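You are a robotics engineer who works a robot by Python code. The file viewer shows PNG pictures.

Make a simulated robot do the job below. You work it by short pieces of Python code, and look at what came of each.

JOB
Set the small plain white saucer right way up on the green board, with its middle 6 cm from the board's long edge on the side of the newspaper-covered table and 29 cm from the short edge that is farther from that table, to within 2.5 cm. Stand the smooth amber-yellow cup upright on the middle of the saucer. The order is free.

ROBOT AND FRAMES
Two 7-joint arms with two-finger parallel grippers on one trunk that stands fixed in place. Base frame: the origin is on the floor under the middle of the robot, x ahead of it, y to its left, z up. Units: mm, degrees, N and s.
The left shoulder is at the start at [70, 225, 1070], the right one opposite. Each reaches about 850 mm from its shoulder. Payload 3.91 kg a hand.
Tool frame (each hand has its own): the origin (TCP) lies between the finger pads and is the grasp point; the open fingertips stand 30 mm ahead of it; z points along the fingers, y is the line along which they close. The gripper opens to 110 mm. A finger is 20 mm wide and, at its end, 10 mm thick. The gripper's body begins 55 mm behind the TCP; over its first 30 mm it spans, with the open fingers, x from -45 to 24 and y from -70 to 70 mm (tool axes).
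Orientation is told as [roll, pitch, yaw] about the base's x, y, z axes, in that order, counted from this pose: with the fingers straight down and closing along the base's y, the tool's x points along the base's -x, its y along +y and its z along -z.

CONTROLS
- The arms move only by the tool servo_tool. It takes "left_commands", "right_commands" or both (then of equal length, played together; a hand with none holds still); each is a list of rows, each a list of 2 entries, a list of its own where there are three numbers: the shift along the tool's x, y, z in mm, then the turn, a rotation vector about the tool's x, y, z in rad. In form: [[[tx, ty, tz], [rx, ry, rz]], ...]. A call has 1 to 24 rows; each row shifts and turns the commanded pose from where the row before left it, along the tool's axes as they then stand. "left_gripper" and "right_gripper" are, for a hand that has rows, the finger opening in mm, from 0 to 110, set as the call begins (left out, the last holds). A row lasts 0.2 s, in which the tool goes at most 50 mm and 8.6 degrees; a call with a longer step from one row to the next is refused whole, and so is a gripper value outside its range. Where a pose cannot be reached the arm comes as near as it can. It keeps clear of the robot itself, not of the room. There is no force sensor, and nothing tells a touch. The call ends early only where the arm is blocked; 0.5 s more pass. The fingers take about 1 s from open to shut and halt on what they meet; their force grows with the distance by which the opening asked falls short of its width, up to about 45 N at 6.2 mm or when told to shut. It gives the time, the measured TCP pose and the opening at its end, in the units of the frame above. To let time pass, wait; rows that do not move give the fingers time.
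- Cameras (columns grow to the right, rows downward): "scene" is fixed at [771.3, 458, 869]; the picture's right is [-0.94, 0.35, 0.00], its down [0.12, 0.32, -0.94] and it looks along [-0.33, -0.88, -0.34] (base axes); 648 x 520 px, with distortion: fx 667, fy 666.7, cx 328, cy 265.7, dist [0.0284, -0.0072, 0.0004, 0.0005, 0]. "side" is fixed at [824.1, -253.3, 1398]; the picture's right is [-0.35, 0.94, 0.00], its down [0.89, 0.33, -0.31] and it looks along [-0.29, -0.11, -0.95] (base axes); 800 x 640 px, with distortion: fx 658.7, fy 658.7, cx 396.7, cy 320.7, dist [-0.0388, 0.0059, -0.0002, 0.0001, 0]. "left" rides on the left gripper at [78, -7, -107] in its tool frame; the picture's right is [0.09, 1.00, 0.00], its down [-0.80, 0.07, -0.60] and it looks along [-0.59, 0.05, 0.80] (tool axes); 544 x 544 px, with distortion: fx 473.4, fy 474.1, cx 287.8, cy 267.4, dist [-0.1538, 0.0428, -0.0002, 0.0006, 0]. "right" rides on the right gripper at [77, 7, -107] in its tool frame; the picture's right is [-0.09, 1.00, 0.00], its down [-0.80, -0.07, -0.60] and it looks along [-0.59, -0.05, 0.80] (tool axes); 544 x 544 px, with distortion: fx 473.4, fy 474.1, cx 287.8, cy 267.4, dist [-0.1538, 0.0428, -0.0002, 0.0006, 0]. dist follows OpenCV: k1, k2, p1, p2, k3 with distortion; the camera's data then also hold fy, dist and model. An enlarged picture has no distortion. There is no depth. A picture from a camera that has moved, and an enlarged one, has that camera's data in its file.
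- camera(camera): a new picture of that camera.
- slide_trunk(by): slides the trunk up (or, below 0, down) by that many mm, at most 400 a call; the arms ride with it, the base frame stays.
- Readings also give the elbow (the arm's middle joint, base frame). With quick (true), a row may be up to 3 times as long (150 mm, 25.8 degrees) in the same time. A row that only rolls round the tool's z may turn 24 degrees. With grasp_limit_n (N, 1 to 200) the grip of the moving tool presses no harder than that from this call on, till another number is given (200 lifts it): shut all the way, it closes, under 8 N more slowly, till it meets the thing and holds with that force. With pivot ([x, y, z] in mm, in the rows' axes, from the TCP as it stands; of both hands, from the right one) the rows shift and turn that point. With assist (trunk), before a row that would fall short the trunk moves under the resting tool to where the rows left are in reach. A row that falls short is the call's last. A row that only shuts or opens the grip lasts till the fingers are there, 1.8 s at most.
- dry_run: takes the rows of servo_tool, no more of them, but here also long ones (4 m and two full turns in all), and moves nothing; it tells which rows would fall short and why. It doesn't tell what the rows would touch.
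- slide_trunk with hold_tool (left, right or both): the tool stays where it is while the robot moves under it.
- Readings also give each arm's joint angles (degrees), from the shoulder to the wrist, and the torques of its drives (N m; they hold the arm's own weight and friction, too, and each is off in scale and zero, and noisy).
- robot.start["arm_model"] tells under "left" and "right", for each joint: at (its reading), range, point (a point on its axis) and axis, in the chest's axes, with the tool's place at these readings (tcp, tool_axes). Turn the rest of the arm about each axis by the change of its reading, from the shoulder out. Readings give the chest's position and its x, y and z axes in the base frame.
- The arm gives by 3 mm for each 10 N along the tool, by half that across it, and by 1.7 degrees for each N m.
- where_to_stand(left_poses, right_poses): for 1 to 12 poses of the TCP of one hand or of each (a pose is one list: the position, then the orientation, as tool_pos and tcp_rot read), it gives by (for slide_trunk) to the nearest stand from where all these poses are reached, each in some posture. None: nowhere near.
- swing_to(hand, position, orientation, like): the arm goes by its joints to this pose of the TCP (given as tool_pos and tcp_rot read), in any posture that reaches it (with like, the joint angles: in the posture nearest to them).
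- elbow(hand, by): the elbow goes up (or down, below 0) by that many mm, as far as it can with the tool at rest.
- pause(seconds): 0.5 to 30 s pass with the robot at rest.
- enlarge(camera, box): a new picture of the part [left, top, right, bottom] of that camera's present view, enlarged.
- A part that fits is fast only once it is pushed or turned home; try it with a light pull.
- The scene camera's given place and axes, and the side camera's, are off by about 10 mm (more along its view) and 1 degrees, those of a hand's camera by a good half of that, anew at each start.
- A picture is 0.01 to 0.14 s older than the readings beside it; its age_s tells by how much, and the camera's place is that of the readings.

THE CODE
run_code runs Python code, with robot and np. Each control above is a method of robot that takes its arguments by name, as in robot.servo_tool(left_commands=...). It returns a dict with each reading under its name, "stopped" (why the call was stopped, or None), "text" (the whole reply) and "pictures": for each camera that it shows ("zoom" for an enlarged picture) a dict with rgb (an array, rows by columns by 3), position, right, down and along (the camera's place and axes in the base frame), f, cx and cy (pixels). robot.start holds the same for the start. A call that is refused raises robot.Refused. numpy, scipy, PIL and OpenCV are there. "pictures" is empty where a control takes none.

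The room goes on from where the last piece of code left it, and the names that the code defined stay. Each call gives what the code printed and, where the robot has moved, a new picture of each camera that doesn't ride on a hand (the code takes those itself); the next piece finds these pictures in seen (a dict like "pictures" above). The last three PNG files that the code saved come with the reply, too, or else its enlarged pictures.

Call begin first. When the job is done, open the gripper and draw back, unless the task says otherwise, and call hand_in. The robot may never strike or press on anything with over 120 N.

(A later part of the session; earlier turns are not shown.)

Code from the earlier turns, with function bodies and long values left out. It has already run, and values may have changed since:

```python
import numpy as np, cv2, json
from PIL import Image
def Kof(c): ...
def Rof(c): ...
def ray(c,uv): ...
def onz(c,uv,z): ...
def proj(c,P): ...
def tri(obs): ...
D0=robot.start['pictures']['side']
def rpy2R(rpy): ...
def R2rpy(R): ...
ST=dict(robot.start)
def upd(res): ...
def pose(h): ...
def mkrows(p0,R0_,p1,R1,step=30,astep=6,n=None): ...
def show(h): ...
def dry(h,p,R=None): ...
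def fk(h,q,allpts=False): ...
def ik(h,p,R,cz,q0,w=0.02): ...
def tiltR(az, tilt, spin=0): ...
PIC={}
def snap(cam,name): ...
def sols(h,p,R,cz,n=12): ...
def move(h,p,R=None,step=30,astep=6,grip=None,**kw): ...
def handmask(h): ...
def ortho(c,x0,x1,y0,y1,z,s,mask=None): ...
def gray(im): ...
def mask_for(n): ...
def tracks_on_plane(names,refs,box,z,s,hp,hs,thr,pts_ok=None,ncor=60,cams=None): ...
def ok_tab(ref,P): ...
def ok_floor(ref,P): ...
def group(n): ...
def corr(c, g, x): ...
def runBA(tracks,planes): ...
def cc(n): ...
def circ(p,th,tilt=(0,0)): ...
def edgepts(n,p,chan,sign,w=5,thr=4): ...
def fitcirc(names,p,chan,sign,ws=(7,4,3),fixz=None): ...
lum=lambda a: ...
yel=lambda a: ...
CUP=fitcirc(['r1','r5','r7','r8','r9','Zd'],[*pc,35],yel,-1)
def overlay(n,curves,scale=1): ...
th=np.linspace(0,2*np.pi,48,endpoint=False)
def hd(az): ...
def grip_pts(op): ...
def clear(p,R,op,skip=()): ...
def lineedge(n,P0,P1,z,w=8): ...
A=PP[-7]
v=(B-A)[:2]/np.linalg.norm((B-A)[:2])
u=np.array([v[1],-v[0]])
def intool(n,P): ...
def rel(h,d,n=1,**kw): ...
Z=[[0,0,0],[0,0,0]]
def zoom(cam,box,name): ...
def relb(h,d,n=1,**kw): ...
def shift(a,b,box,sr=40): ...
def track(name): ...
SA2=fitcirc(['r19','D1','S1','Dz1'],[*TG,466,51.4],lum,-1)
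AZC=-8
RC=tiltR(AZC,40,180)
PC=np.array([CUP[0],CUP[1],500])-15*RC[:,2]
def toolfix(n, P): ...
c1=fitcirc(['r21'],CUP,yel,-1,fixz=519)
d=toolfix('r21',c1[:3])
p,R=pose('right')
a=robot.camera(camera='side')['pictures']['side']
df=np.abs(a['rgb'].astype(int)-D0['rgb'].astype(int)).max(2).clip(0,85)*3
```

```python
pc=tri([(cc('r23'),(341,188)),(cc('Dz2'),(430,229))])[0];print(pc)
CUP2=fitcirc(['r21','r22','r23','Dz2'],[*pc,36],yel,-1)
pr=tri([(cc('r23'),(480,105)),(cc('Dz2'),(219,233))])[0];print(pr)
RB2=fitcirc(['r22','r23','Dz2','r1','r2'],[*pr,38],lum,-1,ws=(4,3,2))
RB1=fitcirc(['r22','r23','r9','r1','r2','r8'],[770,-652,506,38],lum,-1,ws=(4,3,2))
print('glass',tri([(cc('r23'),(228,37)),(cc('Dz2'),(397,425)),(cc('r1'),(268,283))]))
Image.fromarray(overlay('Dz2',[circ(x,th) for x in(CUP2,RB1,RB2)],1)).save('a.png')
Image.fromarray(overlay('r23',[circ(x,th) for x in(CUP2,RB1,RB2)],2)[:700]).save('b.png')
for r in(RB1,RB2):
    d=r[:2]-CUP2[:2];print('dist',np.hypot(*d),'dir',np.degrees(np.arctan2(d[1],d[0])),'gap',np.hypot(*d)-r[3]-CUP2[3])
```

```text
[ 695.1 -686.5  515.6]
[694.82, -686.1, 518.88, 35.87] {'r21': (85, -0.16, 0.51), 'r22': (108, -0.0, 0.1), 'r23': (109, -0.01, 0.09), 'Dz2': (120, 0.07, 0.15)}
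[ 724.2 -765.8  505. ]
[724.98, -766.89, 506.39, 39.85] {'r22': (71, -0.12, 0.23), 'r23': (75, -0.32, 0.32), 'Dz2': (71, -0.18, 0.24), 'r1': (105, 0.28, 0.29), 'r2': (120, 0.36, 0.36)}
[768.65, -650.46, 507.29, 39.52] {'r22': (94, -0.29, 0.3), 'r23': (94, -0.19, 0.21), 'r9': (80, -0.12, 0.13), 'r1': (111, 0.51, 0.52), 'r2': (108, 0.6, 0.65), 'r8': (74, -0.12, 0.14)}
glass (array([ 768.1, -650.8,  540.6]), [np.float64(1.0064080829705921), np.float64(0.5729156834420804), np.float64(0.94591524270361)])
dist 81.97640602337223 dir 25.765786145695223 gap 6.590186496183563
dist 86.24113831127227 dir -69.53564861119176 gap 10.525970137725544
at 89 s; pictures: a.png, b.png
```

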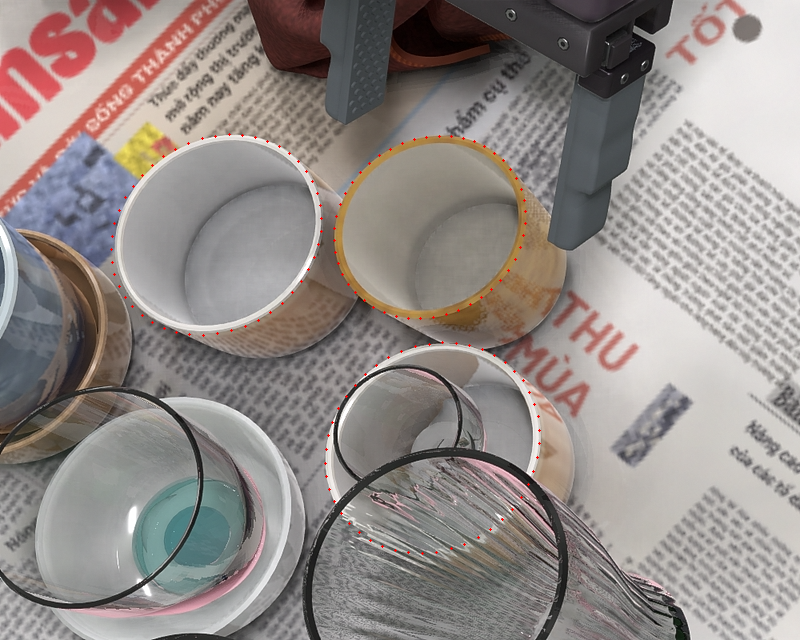

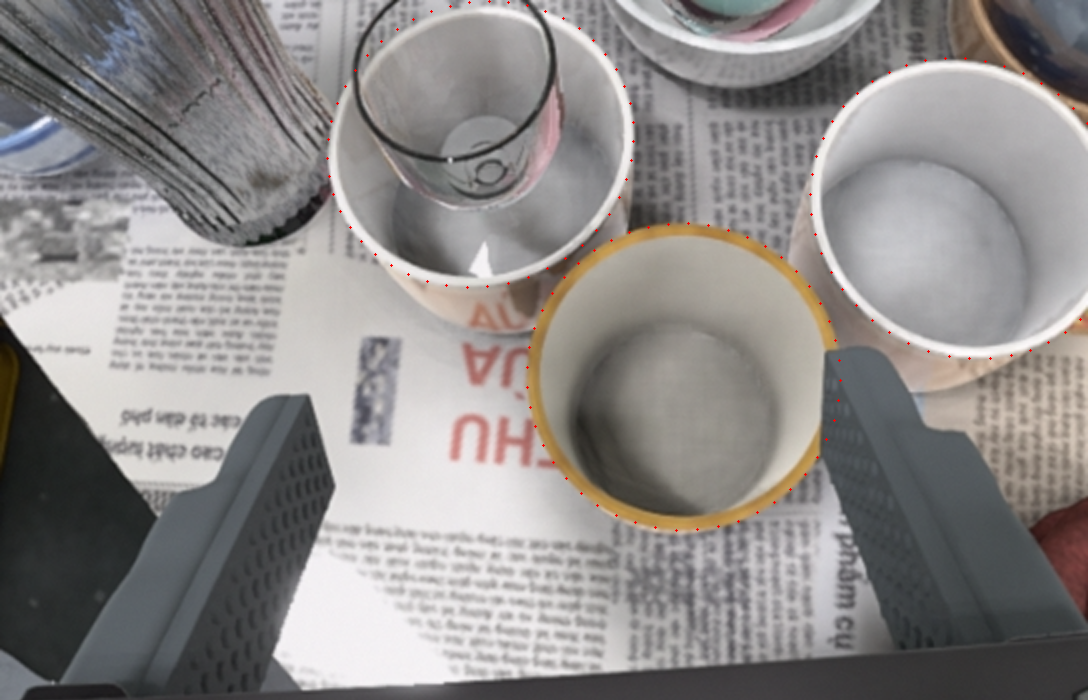

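```python
for y in(-750,-780,-810):
    c=cc('Zs');r_=ray(c,(400,88));print('cloth top',c['position']+r_*(y-c['position'][1])/r_[1])
for uv in[(102,262),(125,222),(178,287),(115,297),(158,222)]:print('cloth',onz(cc('D0'),uv,490))
OBS={'cup':(*CUP2[:2],33,36,519),'vase':(811,-572,28,50,639),'rb1':(*RB1[:2],39.5,39.5,507.5),'rb2':(*RB2[:2],39.8,39.8,507),'glass':(768,-651,22,22,542),'bowl':(540.7,-710,40,53,499),'bowlin':(540.7,-710,40,40,506),'pink':(460,-793,67,67,558),'cloth':(585,-775,55,50,515),'gl2':(815,-735,45,45,580)}
def cuppose(az,t,f0,z0):
    tr=np.radians(t);R=tiltR(az,t,180)
    low=np.array([CUP2[0],CUP2[1],z0])+f0*hd(az)
    return low-R@np.array([-10,0,30.]),R
for az,t,f0,z0 in [(-23,45,-2,494),(-23,50,-2,494),(-23,50,-2,497),(-20,50,-2,495),(-26,50,-2,495),(-23,55,0,495),(-23,45,-3,495)]:
    p,R=cuppose(az,t,f0,z0)
    q,e=ik('right',p,R,712,[100,55,-115,40,-45,0,-75],w=0.05)
    print(az,t,f0,z0,p,q,round(e,1),clear(p,R,82))
```

```text
cloth top [ 579.2 -750.   535.9]
cloth top [ 574.5 -780.   527.8]
cloth top [ 569.8 -810.   519.6]
cloth [ 608.2 -830.4  490. ]
cloth [ 535.9 -830.1  490. ]
cloth [ 603.  -702.4  490. ]
cloth [ 651.1 -783.8  490. ]
cloth [ 517.6 -781.6  490. ]
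-23 45 -2 494 [ 680.  -679.8  522.3] [  96.9   53.6 -113.4   30.5  -38.1   12.3  -77.5] 0.1 {'cup': 5, 'vase': 77, 'rb1': 4, 'rb2': 9, 'glass': 21, 'bowl': 30, 'bowlin': 24, 'pink': 61, 'cloth': 16, 'gl2': 79, 'zmin': 494.0}
-23 50 -2 494 [ 677.7 -678.8  520.9] [  96.9   60.3 -111.8   41.6  -31.9    5.6  -76.2] 0.0 {'cup': 5, 'vase': 77, 'rb1': 5, 'rb2': 10, 'glass': 22, 'bowl': 23, 'bowlin': 16, 'pink': 57, 'cloth': 10, 'gl2': 80, 'zmin': 494.0}
-23 50 -2 497 [ 677.7 -678.8  523.9] [  97.3   60.3 -111.9   41.7  -32.3    5.5  -76.4] 0.0 {'cup': 5, 'vase': 77, 'rb1': 7, 'rb2': 11, 'glass': 22, 'bowl': 26, 'bowlin': 19, 'pink': 57, 'cloth': 12, 'gl2': 80, 'zmin': 497.0}
-20 50 -2 495 [ 677.4 -679.8  521.9] [  96.7   60.3 -111.9   40.2  -31.3    9.   -78.7] 0.0 {'cup': 5, 'vase': 78, 'rb1': 8, 'rb2': 8, 'glass': 24, 'bowl': 24, 'bowlin': 18, 'pink': 51, 'cloth': 8, 'gl2': 79, 'zmin': 495.0}
-26 50 -2 495 [ 678.1 -678.   521.9] [  97.3   60.1 -111.8   42.6  -32.9    2.3  -73.8] 0.0 {'cup': 5, 'vase': 76, 'rb1': 4, 'rb2': 13, 'glass': 19, 'bowl': 24, 'bowlin': 17, 'pink': 63, 'cloth': 16, 'gl2': 78, 'zmin': 495.0}
-23 55 0 495 [ 677.5 -678.7  520.4] [  96.    64.3 -111.9   48.   -25.     1.4  -75.1] 0.0 {'cup': 5, 'vase': 76, 'rb1': 6, 'rb2': 10, 'glass': 21, 'bowl': 16, 'bowlin': 10, 'pink': 55, 'cloth': 8, 'gl2': 80, 'zmin': 495.0}
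-23 45 -3 495 [ 679.  -679.4  523.3] [  97.2   54.  -113.3   31.3  -38.3   11.9  -77.6] 0.0 {'cup': 5, 'vase': 77, 'rb1': 5, 'rb2': 10, 'glass': 22, 'bowl': 31, 'bowlin': 25, 'pink': 61, 'cloth': 17, 'gl2': 80, 'zmin': 495.0}
at 89 s; pictures: none, as the robot has not moved
```

```python
AZC=-21.5;TC=47
PC,RC=cuppose(AZC,TC,-3,496);print(PC,clear(PC,RC,81))
d=dry('right',PC+[0,0,45],RC)
if 'every row' in d['text']:
    move('right',PC+[0,0,45],RC,step=10,astep=3,grip=81)
    dry('right',PC,RC)
c=snap('right','r24');c1=fitcirc(['r24'],CUP2,yel,-1,fixz=519);d=toolfix('r24',c1[:3]);print(d,intool('r24',CUP2[:3]))
Image.fromarray(overlay('r24',[circ(x,th) for x in(CUP2,RB1,RB2)],2)[:700]).save('r24.png')
zoom('scene',[80,180,260,324],'Sz2')
```

```text
[ 678.  -679.5  523.8] {'cup': 5, 'vase': 78, 'rb1': 7, 'rb2': 10, 'glass': 23, 'bowl': 29, 'bowlin': 23, 'pink': 56, 'cloth': 14, 'gl2': 80, 'zmin': 496.0}
every row is in reach
right pos [679.0, -679.2, 567.9] rot [-0.1, 46.9, 158.5] open 81.3 q [105.0, 56.7, -116.4, 35.9, -40.3, 11.5, -78.9] elb [245.1, -466.4, 747.3] chest [0.5, -0.5, 711.6] stop None
every row is in reach
[694.82, -686.93, 519.0, 35.95] {'r24': (100, -0.0, 0.08)}
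[-25.    0.3  46.1] [-24.    0.7  46.1]
at 91 s; pictures: scene, side, r24.png, Sz2.png
```

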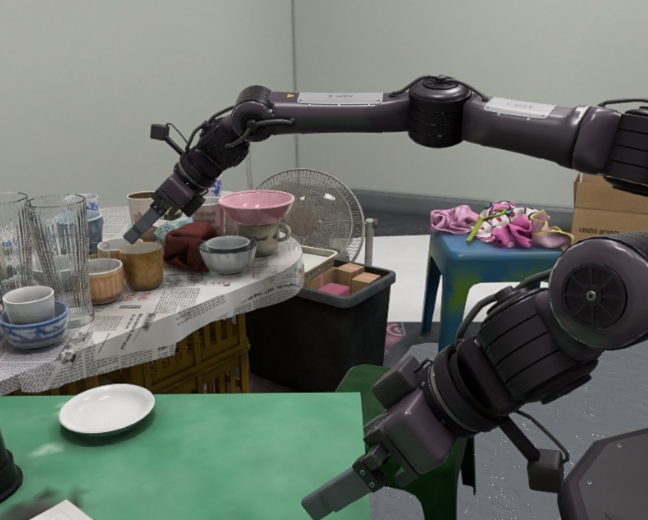

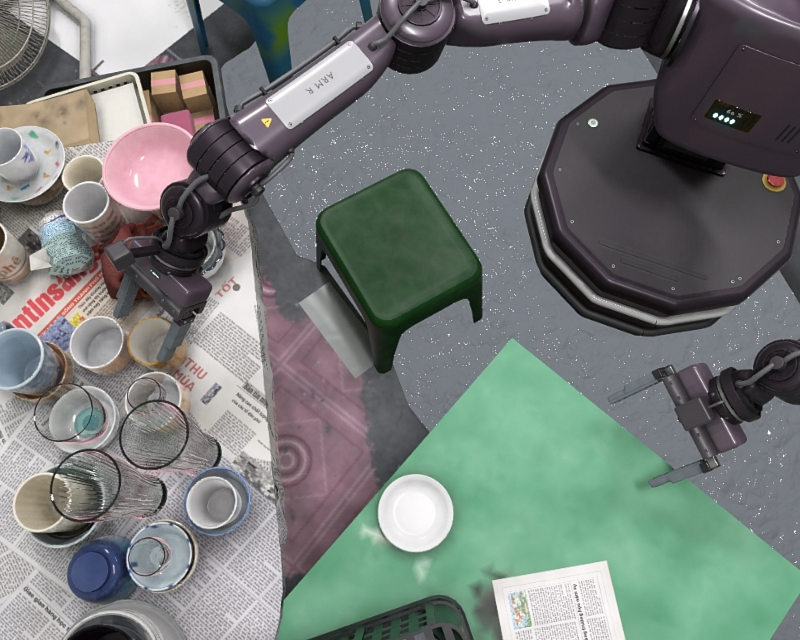

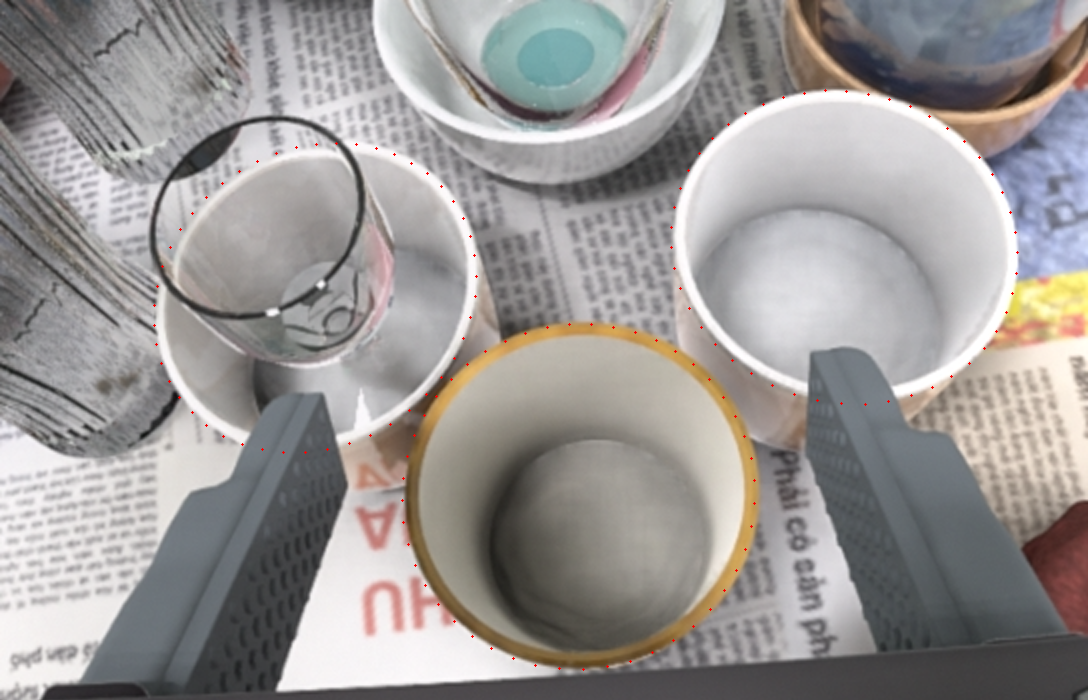

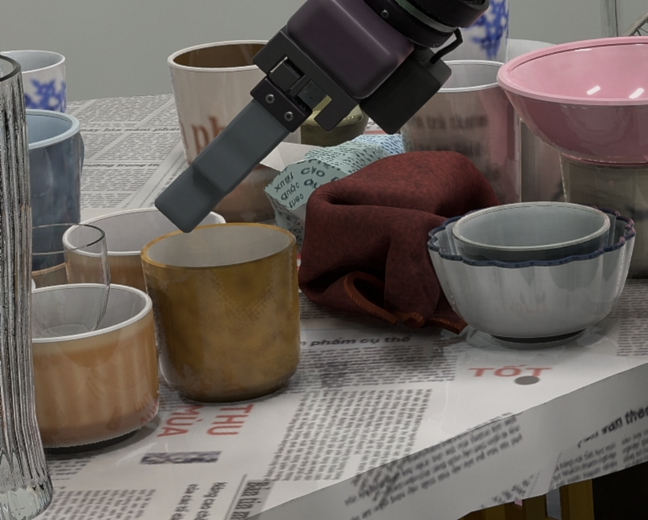

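```python
ok=True
for i,zt in enumerate((PC[2]+27,PC[2]+12,PC[2])):
    p,R=pose('right');relb('right',np.r_[(-0.3*hd(AZC))[:2],zt-p[2]],3)
    n='r%d'%(25+i);snap('right',n)
    try:
        c1=fitcirc([n],CUP2,yel,-1,fixz=519);d=toolfix(n,c1[:3]);print(d)
        if np.linalg.norm(c1[:2]-CUP2[:2])>3.5 or abs(d[1]-.4)>2.8: ok=False
    except Exception as e: ok=False
    if not ok: print('cup not where expected');break
zoom('scene',[80,180,260,324],'Sz2');zoom('side',[50,260,240,430],'Dz2')
```

```text
right pos [678.0, -679.2, 551.0] rot [-0.1, 46.9, 158.5] open 81.3 q [102.7, 57.3, -115.8, 36.7, -38.3, 11.1, -78.2] elb [244.0, -468.5, 741.1] chest [0.6, -0.5, 711.6] stop None
[695.18, -686.07, 519.0, 35.72] {'r25': (109, -0.0, 0.08)}
[-11.4  -0.1  33.3]
right pos [678.5, -679.6, 536.2] rot [-0.1, 46.9, 158.5] open 81.3 q [100.4, 57.3, -115.3, 36.7, -36.4, 10.9, -77.5] elb [249.3, -468.7, 733.2] chest [0.5, -0.5, 711.6] stop None
[695.44, -686.63, 519.0, 35.67] {'r26': (112, 0.0, 0.07)}
[-0.3 -0.2 22. ]
right pos [678.1, -679.4, 522.7] rot [-0.1, 46.9, 158.6] open 81.3 q [98.7, 57.5, -114.9, 37.0, -35.0, 10.7, -77.0] elb [246.6, -468.6, 729.9] chest [0.5, -0.4, 711.6] stop None
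[694.71, -686.81, 519.0, 35.91] {'r27': (120, 0.0, 0.06)}
[ 8.6  0.5 15.1]
at 94 s; pictures: scene, side, r27.png, Sz2.png, Dz2.png
```

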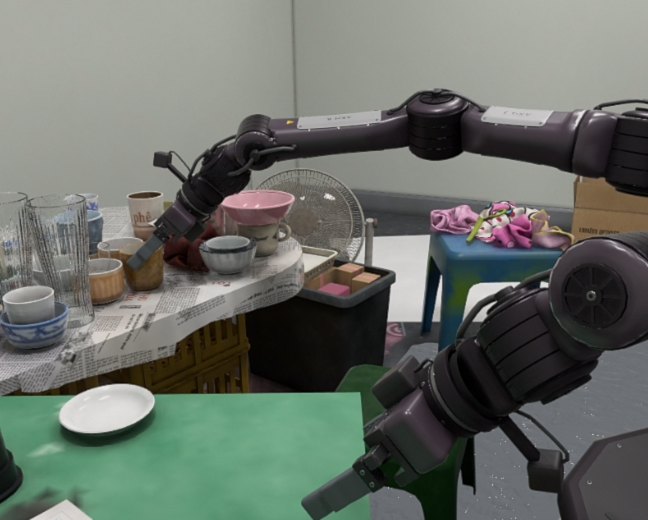

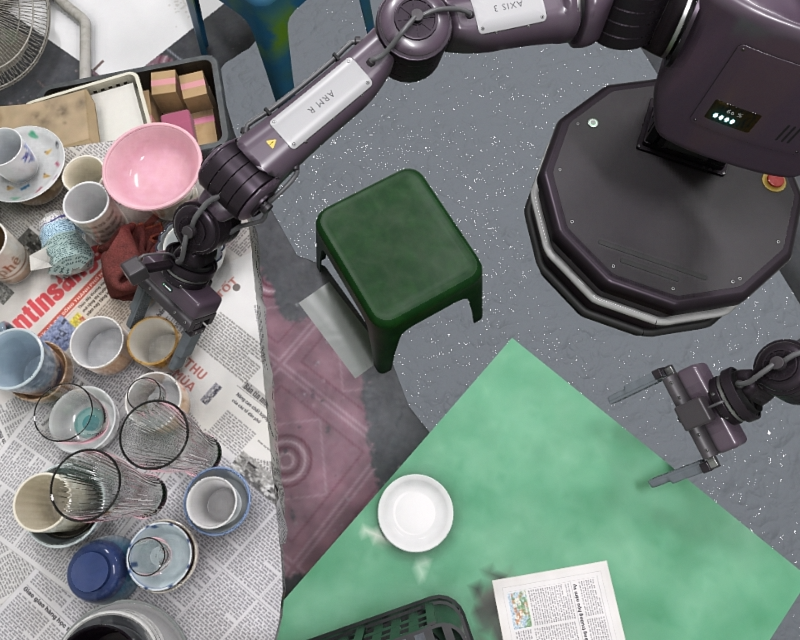

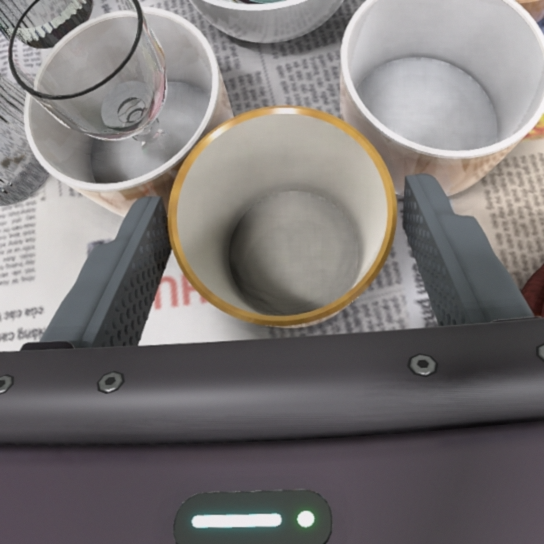

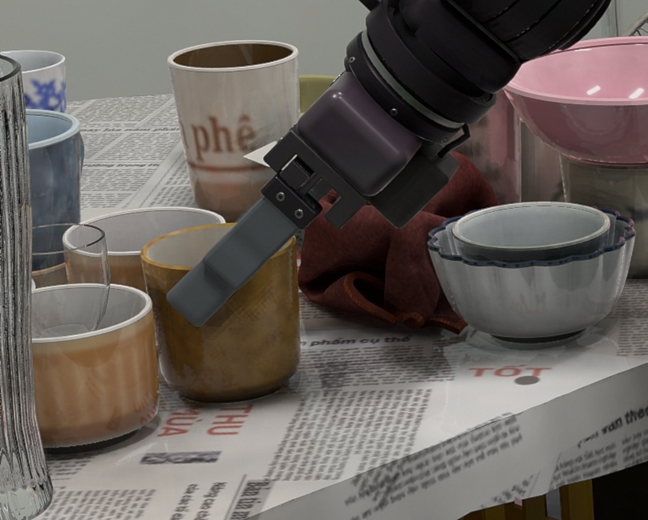

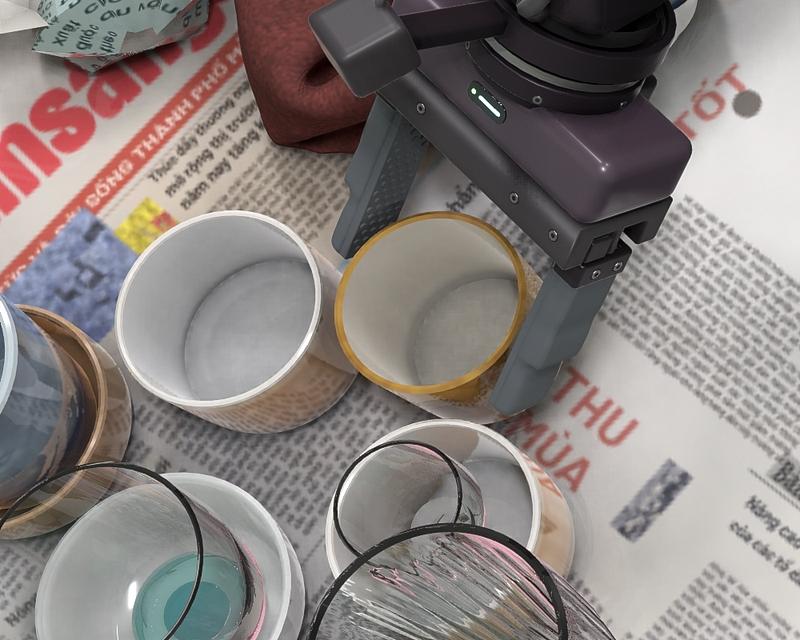

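```python
res=upd(robot.servo_tool(right_commands=[Z]*8,right_gripper=55,grasp_limit_n=22));show('right')
PICKC=np.array(ST['right_tool_pos'])
snap('right','r28');c1=fitcirc(['r28'],CUP2,yel,-1,fixz=519);CT=toolfix('r28',c1[:3]);print(CT)
if 66<ST['right_opening']<75:
    relb('right',np.r_[(-4*hd(AZC))[:2],15],5)
    snap('right','r29');print(shift(PIC['r28'],PIC['r29'],(200,200,380,330),20))
zoom('scene',[80,180,260,324],'Sz2')
```

```text
right pos [678.0, -679.8, 523.2] rot [0.6, 46.6, 158.9] open 71.3 q [98.9, 57.3, -115.1, 36.7, -35.3, 10.7, -77.2] elb [245.0, -470.4, 729.2] chest [0.6, -0.5, 711.6] stop None
[694.28, -688.14, 519.0, 35.73] {'r28': (108, 0.0, 0.06)}
[ 8.5  0.5 14.5]
right pos [673.4, -678.6, 538.2] rot [0.4, 46.6, 158.9] open 71.3 q [101.6, 58.8, -115.1, 39.2, -37.5, 9.4, -78.1] elb [238.2, -470.8, 736.9] chest [0.6, -0.5, 711.6] stop None
(0, 0, 0.98)
at 98 s; pictures: scene, side, r28.png, r29.png, Sz2.png
```

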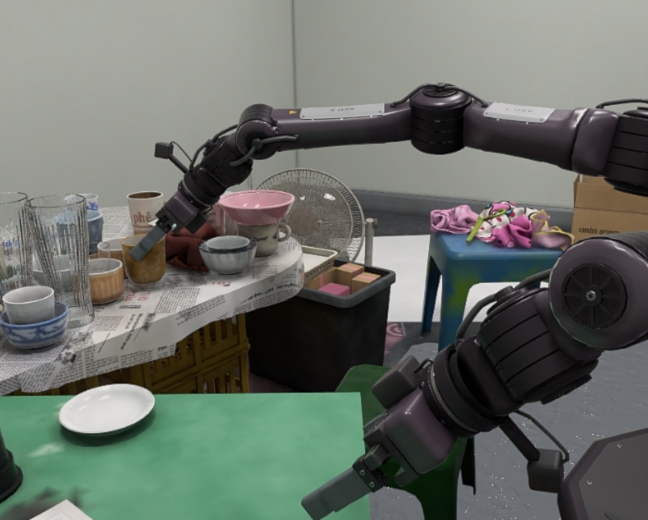

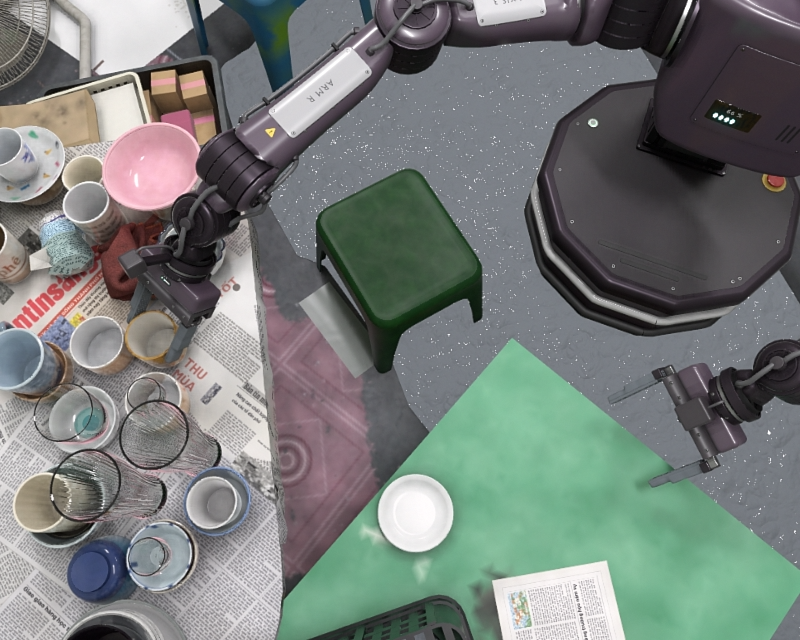

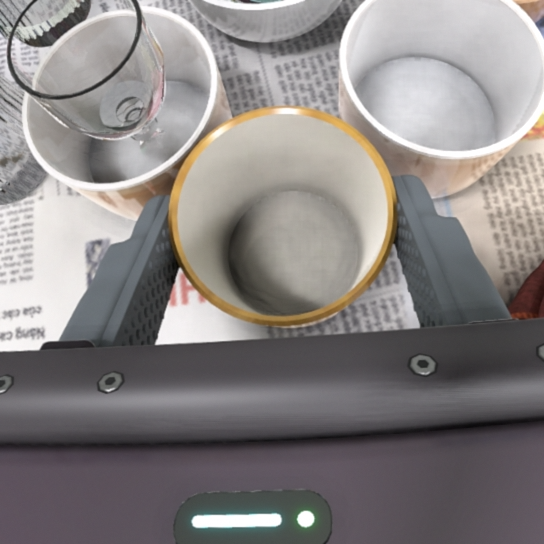

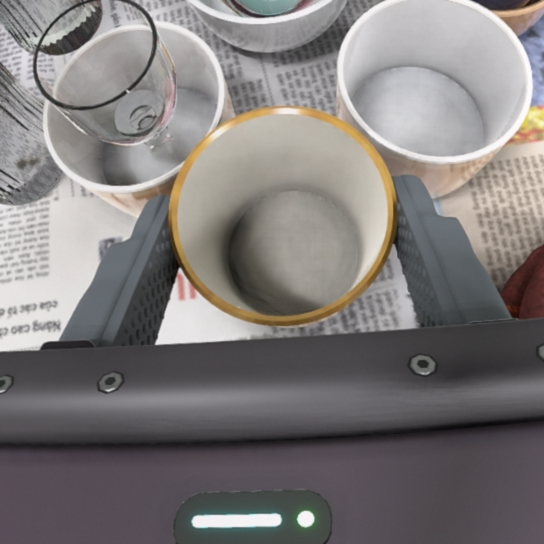

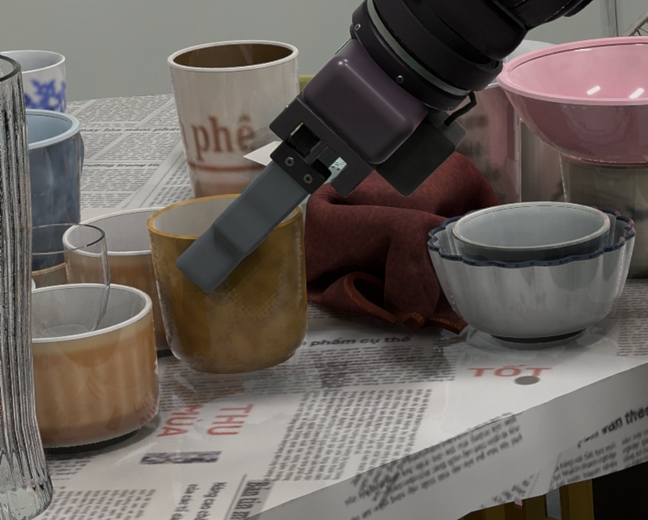

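```python
RH=rpy2R([0.4,46.6,158.9]);RH2=rpy2R([0.4,46.6,168])
move('right',(655,-671,585),RH,step=10)
move('right',(655,-530,585),RH,step=20)
PIC['D3']=robot.camera(camera='side')['pictures']['side'];s=fitcirc(['D3'],SA2,lum,-1,fixz=466)
off=RH2@CT;print(off)
PS=np.array([SA2[0]-off[0],SA2[1]-off[1],0])
d=dry('right',PS+[0,0,585],RH2)
if 'every row' in d['text'] and np.linalg.norm(s[:2]-SA2[:2])<3:
    move('right',PS+[0,0,585],RH2,step=20)
    move('right',PS+[0,0,558],RH2,step=10)
snap('right','r30');print(shift(PIC['r28'],PIC['r30'],(200,200,380,330),20))
LB=[165,190,345,370];zoom('left',LB,'lz8');zoom('side',[340,440,490,590],'Dz3')
```

```text
right pos [656.0, -670.8, 586.4] rot [0.4, 46.6, 158.9] open 71.3 q [110.5, 63.9, -114.3, 47.9, -44.9, 4.4, -80.4] elb [211.1, -484.6, 753.5] chest [0.6, -0.6, 711.6] stop None
right pos [655.6, -531.1, 584.0] rot [0.4, 46.7, 158.9] open 71.3 q [114.8, 68.0, -113.0, 77.7, -51.3, -14.5, -63.1] elb [194.7, -493.8, 756.7] chest [1.4, -0.3, 709.7] stop None
[776.06, -258.79, 466.0, 51.52] {'D3': (120, 0.01, 0.02)}
[15.9 -4.  -3.8]
every row is in reach
right pos [760.6, -252.2, 584.8] rot [0.8, 46.9, 167.9] open 71.3 q [106.7, 30.9, -108.1, 65.6, -55.1, -17.9, -45.2] elb [327.2, -365.6, 780.2] chest [1.6, 0.1, 710.2] stop None
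right pos [760.4, -256.0, 558.9] rot [0.0, 46.5, 167.9] open 71.3 q [104.3, 31.9, -108.6, 66.2, -52.3, -18.2, -45.8] elb [328.1, -368.9, 767.8] chest [1.6, 0.1, 710.2] stop None
(-2, 0, 0.76)
at 106 s; pictures: scene, side, r30.png, lz8.png, Dz3.png
```

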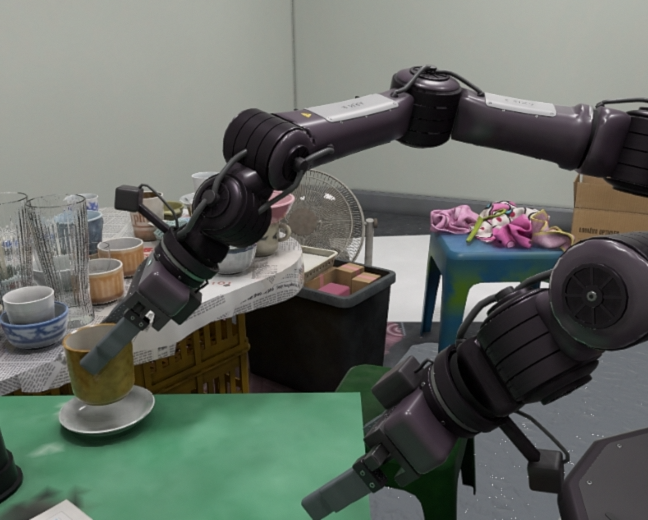

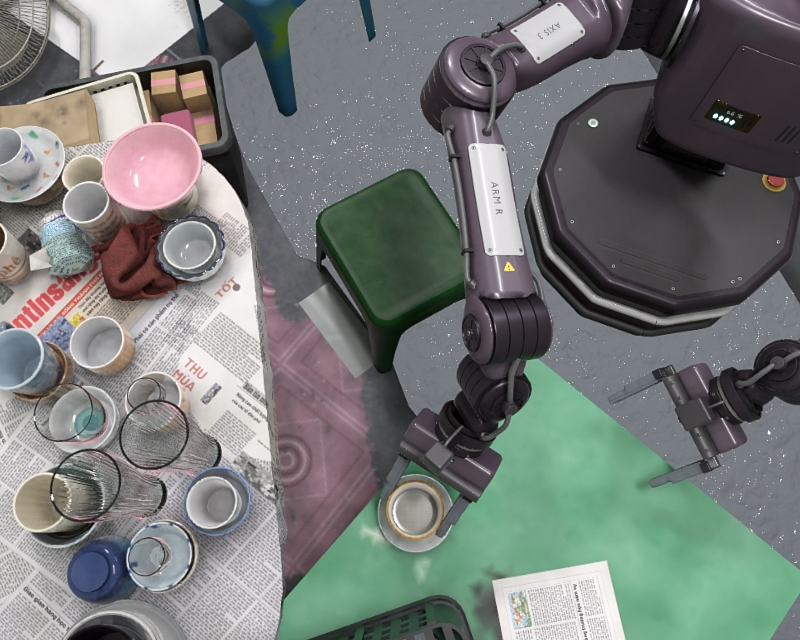

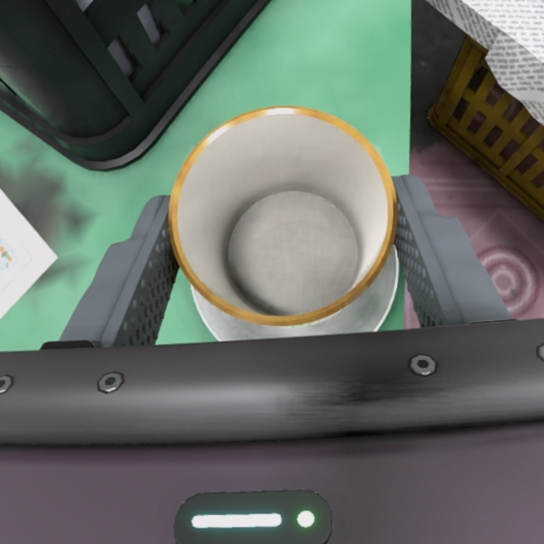

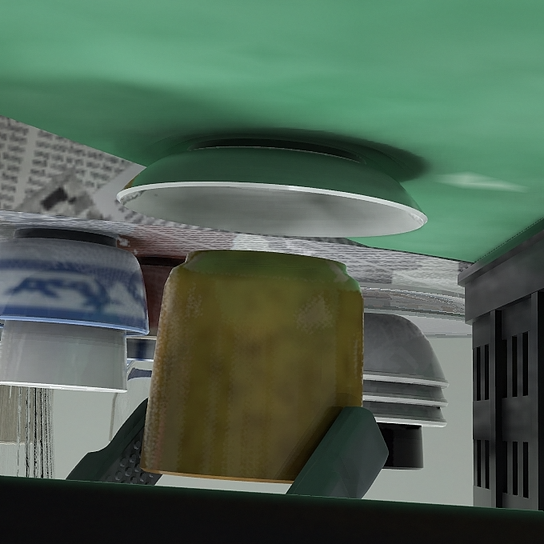

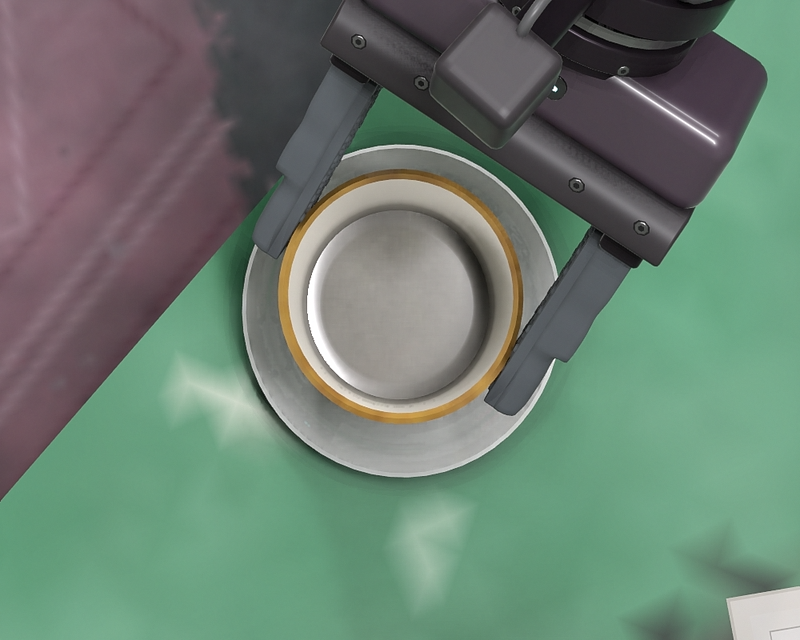

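```python
SZ=fitcirc(['Dz1'],SA2,lum,-1,fixz=466)
def cupoff(n):
    zt=ST['right_tool_pos'][2]-4
    c1=fitcirc([n],[*SA2[:2],zt,35.9],yel,-1,ws=(8,5,3),fixz=zt);print('offset',c1[:2]-SZ[:2]);return c1[:2]-SZ[:2]
e=cupoff('Dz3')
relb('right',np.r_[-e,537-ST['right_tool_pos'][2]],5)
zoom('side',[340,440,490,590],'Dz4');e=cupoff('Dz4')
zoom('left',LB,'lz9');zoom('scene',[35,320,185,440],'Sz3')
```

```text
[776.53, -258.23, 466.0, 51.6] {'Dz1': (120, 0.0, 0.0)}
[777.17, -260.32, 554.9, 35.86] {'Dz3': (120, 0.0, 0.0)}
offset [ 0.6 -2.1]
right pos [760.2, -253.2, 537.2] rot [0.0, 46.5, 167.9] open 71.3 q [103.0, 31.4, -110.8, 66.3, -49.5, -18.5, -44.7] elb [331.9, -365.0, 760.4] chest [1.4, -0.4, 711.9] stop None
[777.83, -257.54, 533.2, 35.86] {'Dz4': (120, 0.0, 0.0)}
offset [1.3 0.7]
at 108 s; pictures: scene, side, Dz4.png, lz9.png, Sz3.png
```

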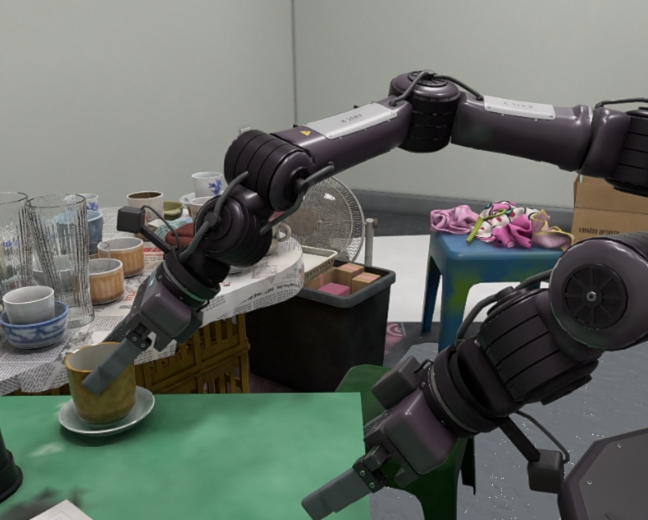

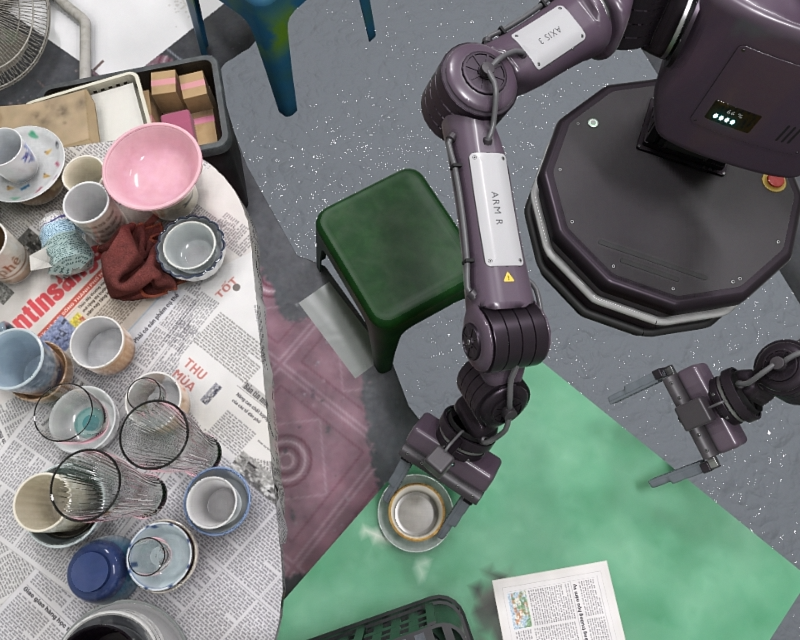

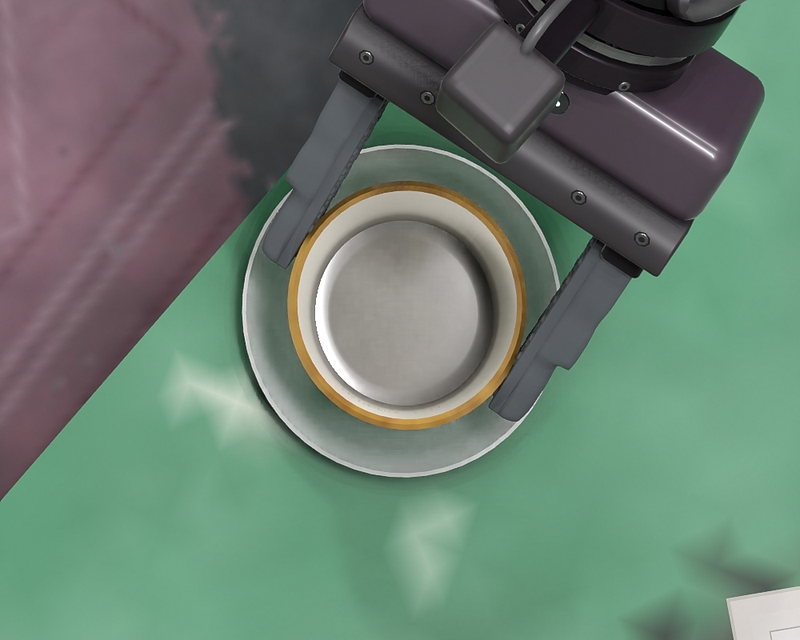

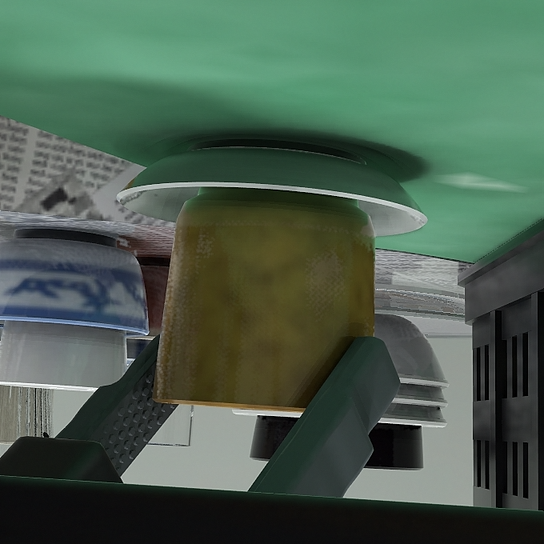

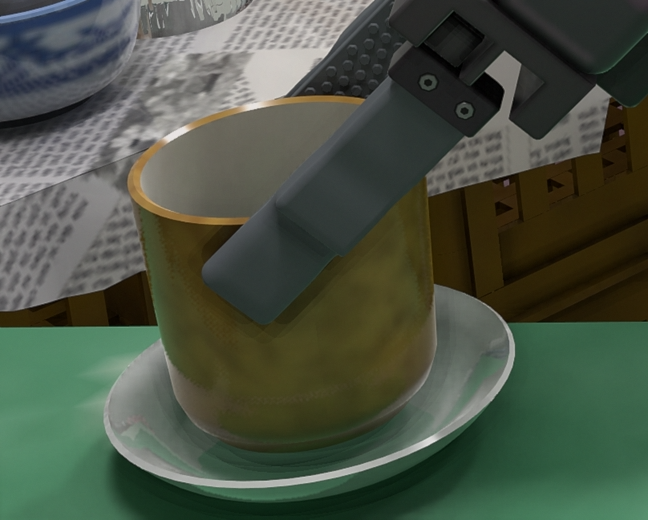

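```python
ref=PIC['lz9']
def cuprow(name):
    b=zoom('left',LB,name);s=shift(ref,b,(165,340,290,425),50);print('   cup',s);return s[1]
relb('right',np.r_[-e*0.8,-4],2);last=cuprow('lz10');still=0
for i in range(8):
    relb('right',[0,0,-1.3],1);r_=cuprow('lz11')
    still=still+1 if last-r_<=1 else 0;last=r_
    if still>=2:break
zoom('side',[340,440,490,590],'Dz5');e=cupoff('Dz5');zoom('scene',[35,320,185,440],'Sz3');zoom('left',LB,'lz12')
```

```text
right pos [759.3, -253.7, 531.7] rot [-0.1, 46.4, 167.8] open 71.3 q [102.7, 31.7, -110.9, 66.7, -49.2, -18.9, -44.6] elb [331.2, -367.0, 760.3] chest [1.4, -0.5, 711.9] stop None
   cup (-3, -16, 0.88)
right pos [759.0, -253.4, 531.5] rot [0.0, 46.4, 167.9] open 71.3 q [102.6, 31.7, -110.9, 66.8, -49.2, -18.9, -44.6] elb [331.2, -367.0, 760.3] chest [1.4, -0.5, 711.9] stop None
   cup (-3, -17, 0.89)
right pos [759.4, -254.4, 529.0] rot [0.0, 46.4, 167.9] open 71.3 q [102.4, 31.6, -111.0, 66.6, -48.9, -19.0, -44.7] elb [333.0, -364.5, 761.7] chest [1.3, -0.5, 711.9] stop None
   cup (-2, -21, 0.93)
right pos [759.3, -254.2, 528.9] rot [0.2, 46.6, 167.9] open 71.3 q [102.4, 31.6, -111.0, 66.7, -48.9, -19.1, -44.7] elb [333.0, -364.5, 761.7] chest [1.2, -0.4, 711.9] stop None
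   cup (-2, -21, 0.93)
right pos [759.1, -254.0, 528.8] rot [0.2, 46.7, 168.0] open 71.3 q [102.4, 31.7, -111.0, 66.8, -48.8, -19.4, -44.6] elb [330.9, -366.4, 758.9] chest [1.1, -0.4, 711.9] stop None
   cup (-2, -22, 0.92)
[776.34, -257.99, 524.8, 35.95] {'Dz5': (120, 0.0, 0.01)}
offset [-0.2  0.2]
at 110 s; pictures: scene, side, Dz5.png, Sz3.png, lz12.png
```

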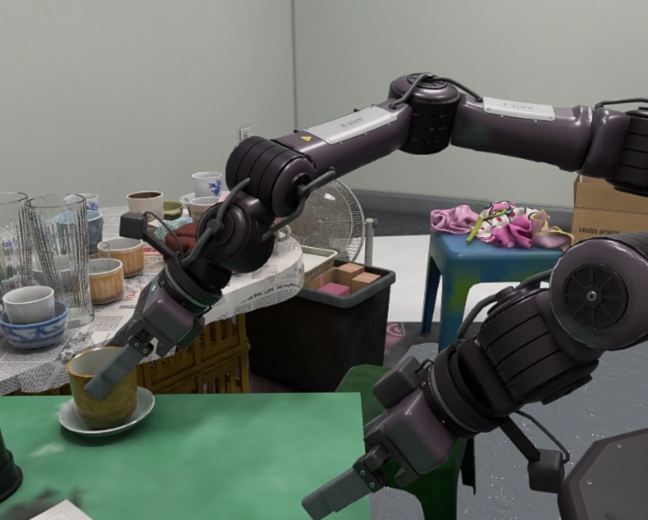

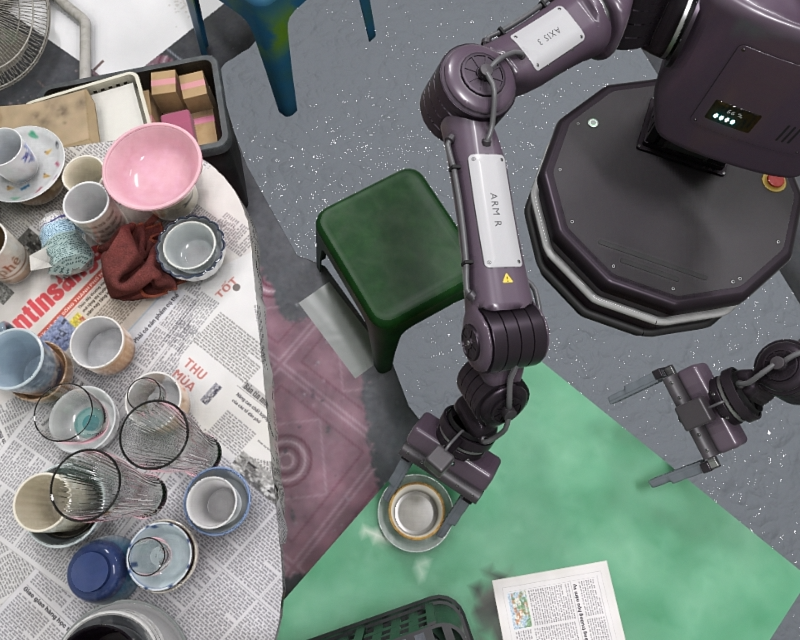

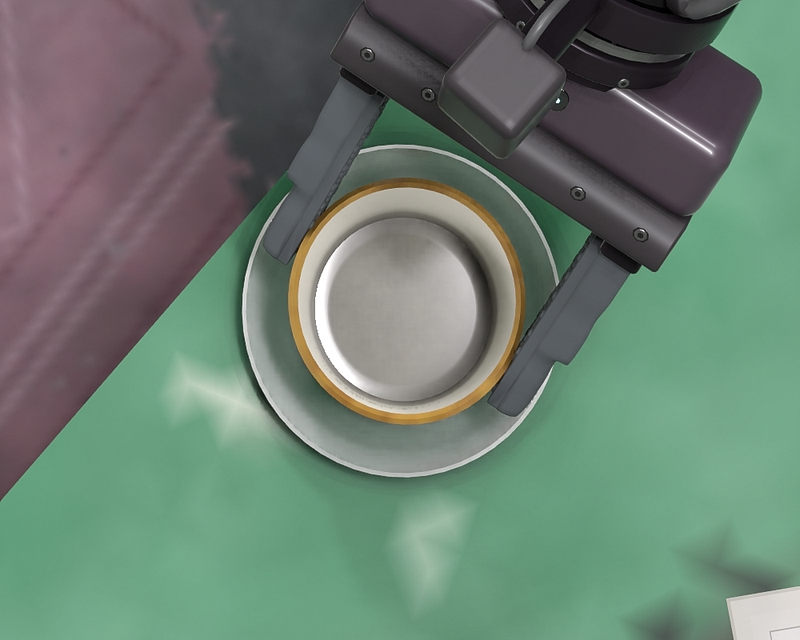

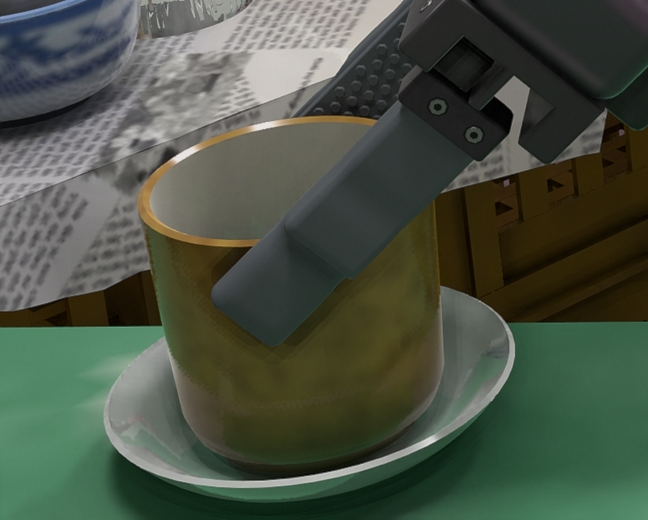

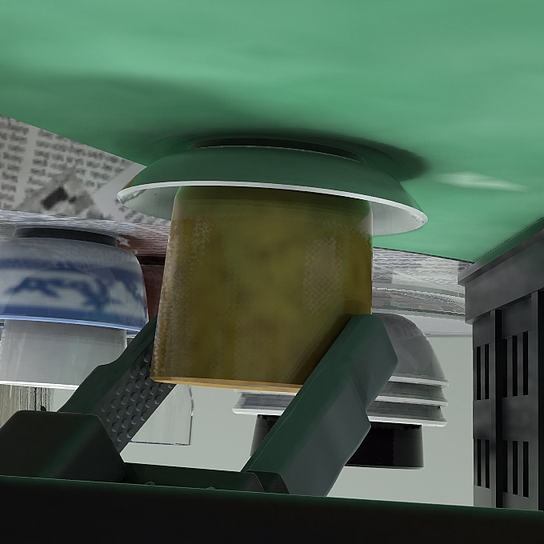

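```python
relb('right',[0,0,1.3],1)
upd(robot.servo_tool(right_commands=[Z]*7,right_gripper=100));show('right');cuprow('lz13')
if ST['right_opening']>95:
    rel('right',[0,0,-40],5);rel('right',[0,0,-60],3)
    snap('right','r31')
    move('right',(560,-330,660),RH2,step=25,grip=110)
upd(robot.pause(seconds=3))
zoom('side',[340,440,490,590],'Dz6');zoom('scene',[35,320,185,440],'Sz4');cuprow('lz14')
cf=fitcirc(['Dz6','r31'],[*SA2[:2],524.5,35.9],yel,-1,ws=(5,3));sf=fitcirc(['Dz6'],SA2,lum,-1,ws=(3,2),fixz=466)
print('cup-saucer',cf[:2]-sf[:2])
PIC['D4']=robot.camera(camera='side')['pictures']['side']
eL=np.median(lineedge('D4',A[:2]+60*u,A[:2]+200*u,448));print('from long',(sf[:2]-A[:2])@v-eL,'from short',(sf[:2]-A[:2])@u)
```

```text
right pos [759.3, -254.0, 528.8] rot [0.2, 46.7, 168.0] open 71.3 q [102.4, 31.6, -111.0, 66.7, -48.8, -19.2, -44.7] elb [329.9, -366.7, 759.9] chest [1.0, -0.4, 711.9] stop None
right pos [759.8, -252.8, 528.3] rot [0.2, 46.5, 168.0] open 100.2 q [102.3, 31.5, -111.0, 66.5, -48.9, -19.2, -44.7] elb [329.9, -366.7, 759.9] chest [1.3, -0.4, 711.9] stop None
   cup (-12, -22, 0.88)
right pos [730.5, -248.0, 556.1] rot [0.2, 46.5, 168.0] open 100.2 q [106.0, 35.6, -109.2, 75.7, -54.3, -21.7, -41.0] elb [314.4, -384.8, 776.3] chest [1.2, -0.4, 711.9] stop None
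right pos [689.2, -239.0, 597.3] rot [0.3, 46.6, 167.9] open 100.2 q [111.1, 40.1, -106.0, 86.7, -63.2, -23.2, -35.2] elb [297.1, -402.2, 791.3] chest [1.2, -0.4, 711.8] stop None
right pos [559.4, -332.2, 659.8] rot [0.2, 46.6, 167.9] open 110.1 q [124.4, 67.9, -101.5, 113.7, -77.5, -19.0, -35.9] elb [178.5, -495.6, 781.9] chest [0.9, -1.2, 711.0] stop None
   cup (-8, -23, 0.83)
[776.4, -257.47, 525.22, 35.93] {'Dz6': (120, -0.01, 0.12), 'r31': (120, -0.0, 0.1)}
[776.54, -258.21, 466.0, 51.61] {'Dz6': (120, -0.0, 0.01)}
cup-saucer [-0.1  0.7]
from long 58.538124831018834 from short 289.4876816826158
at 120 s; pictures: scene, side, Dz6.png, Sz4.png, lz14.png
```

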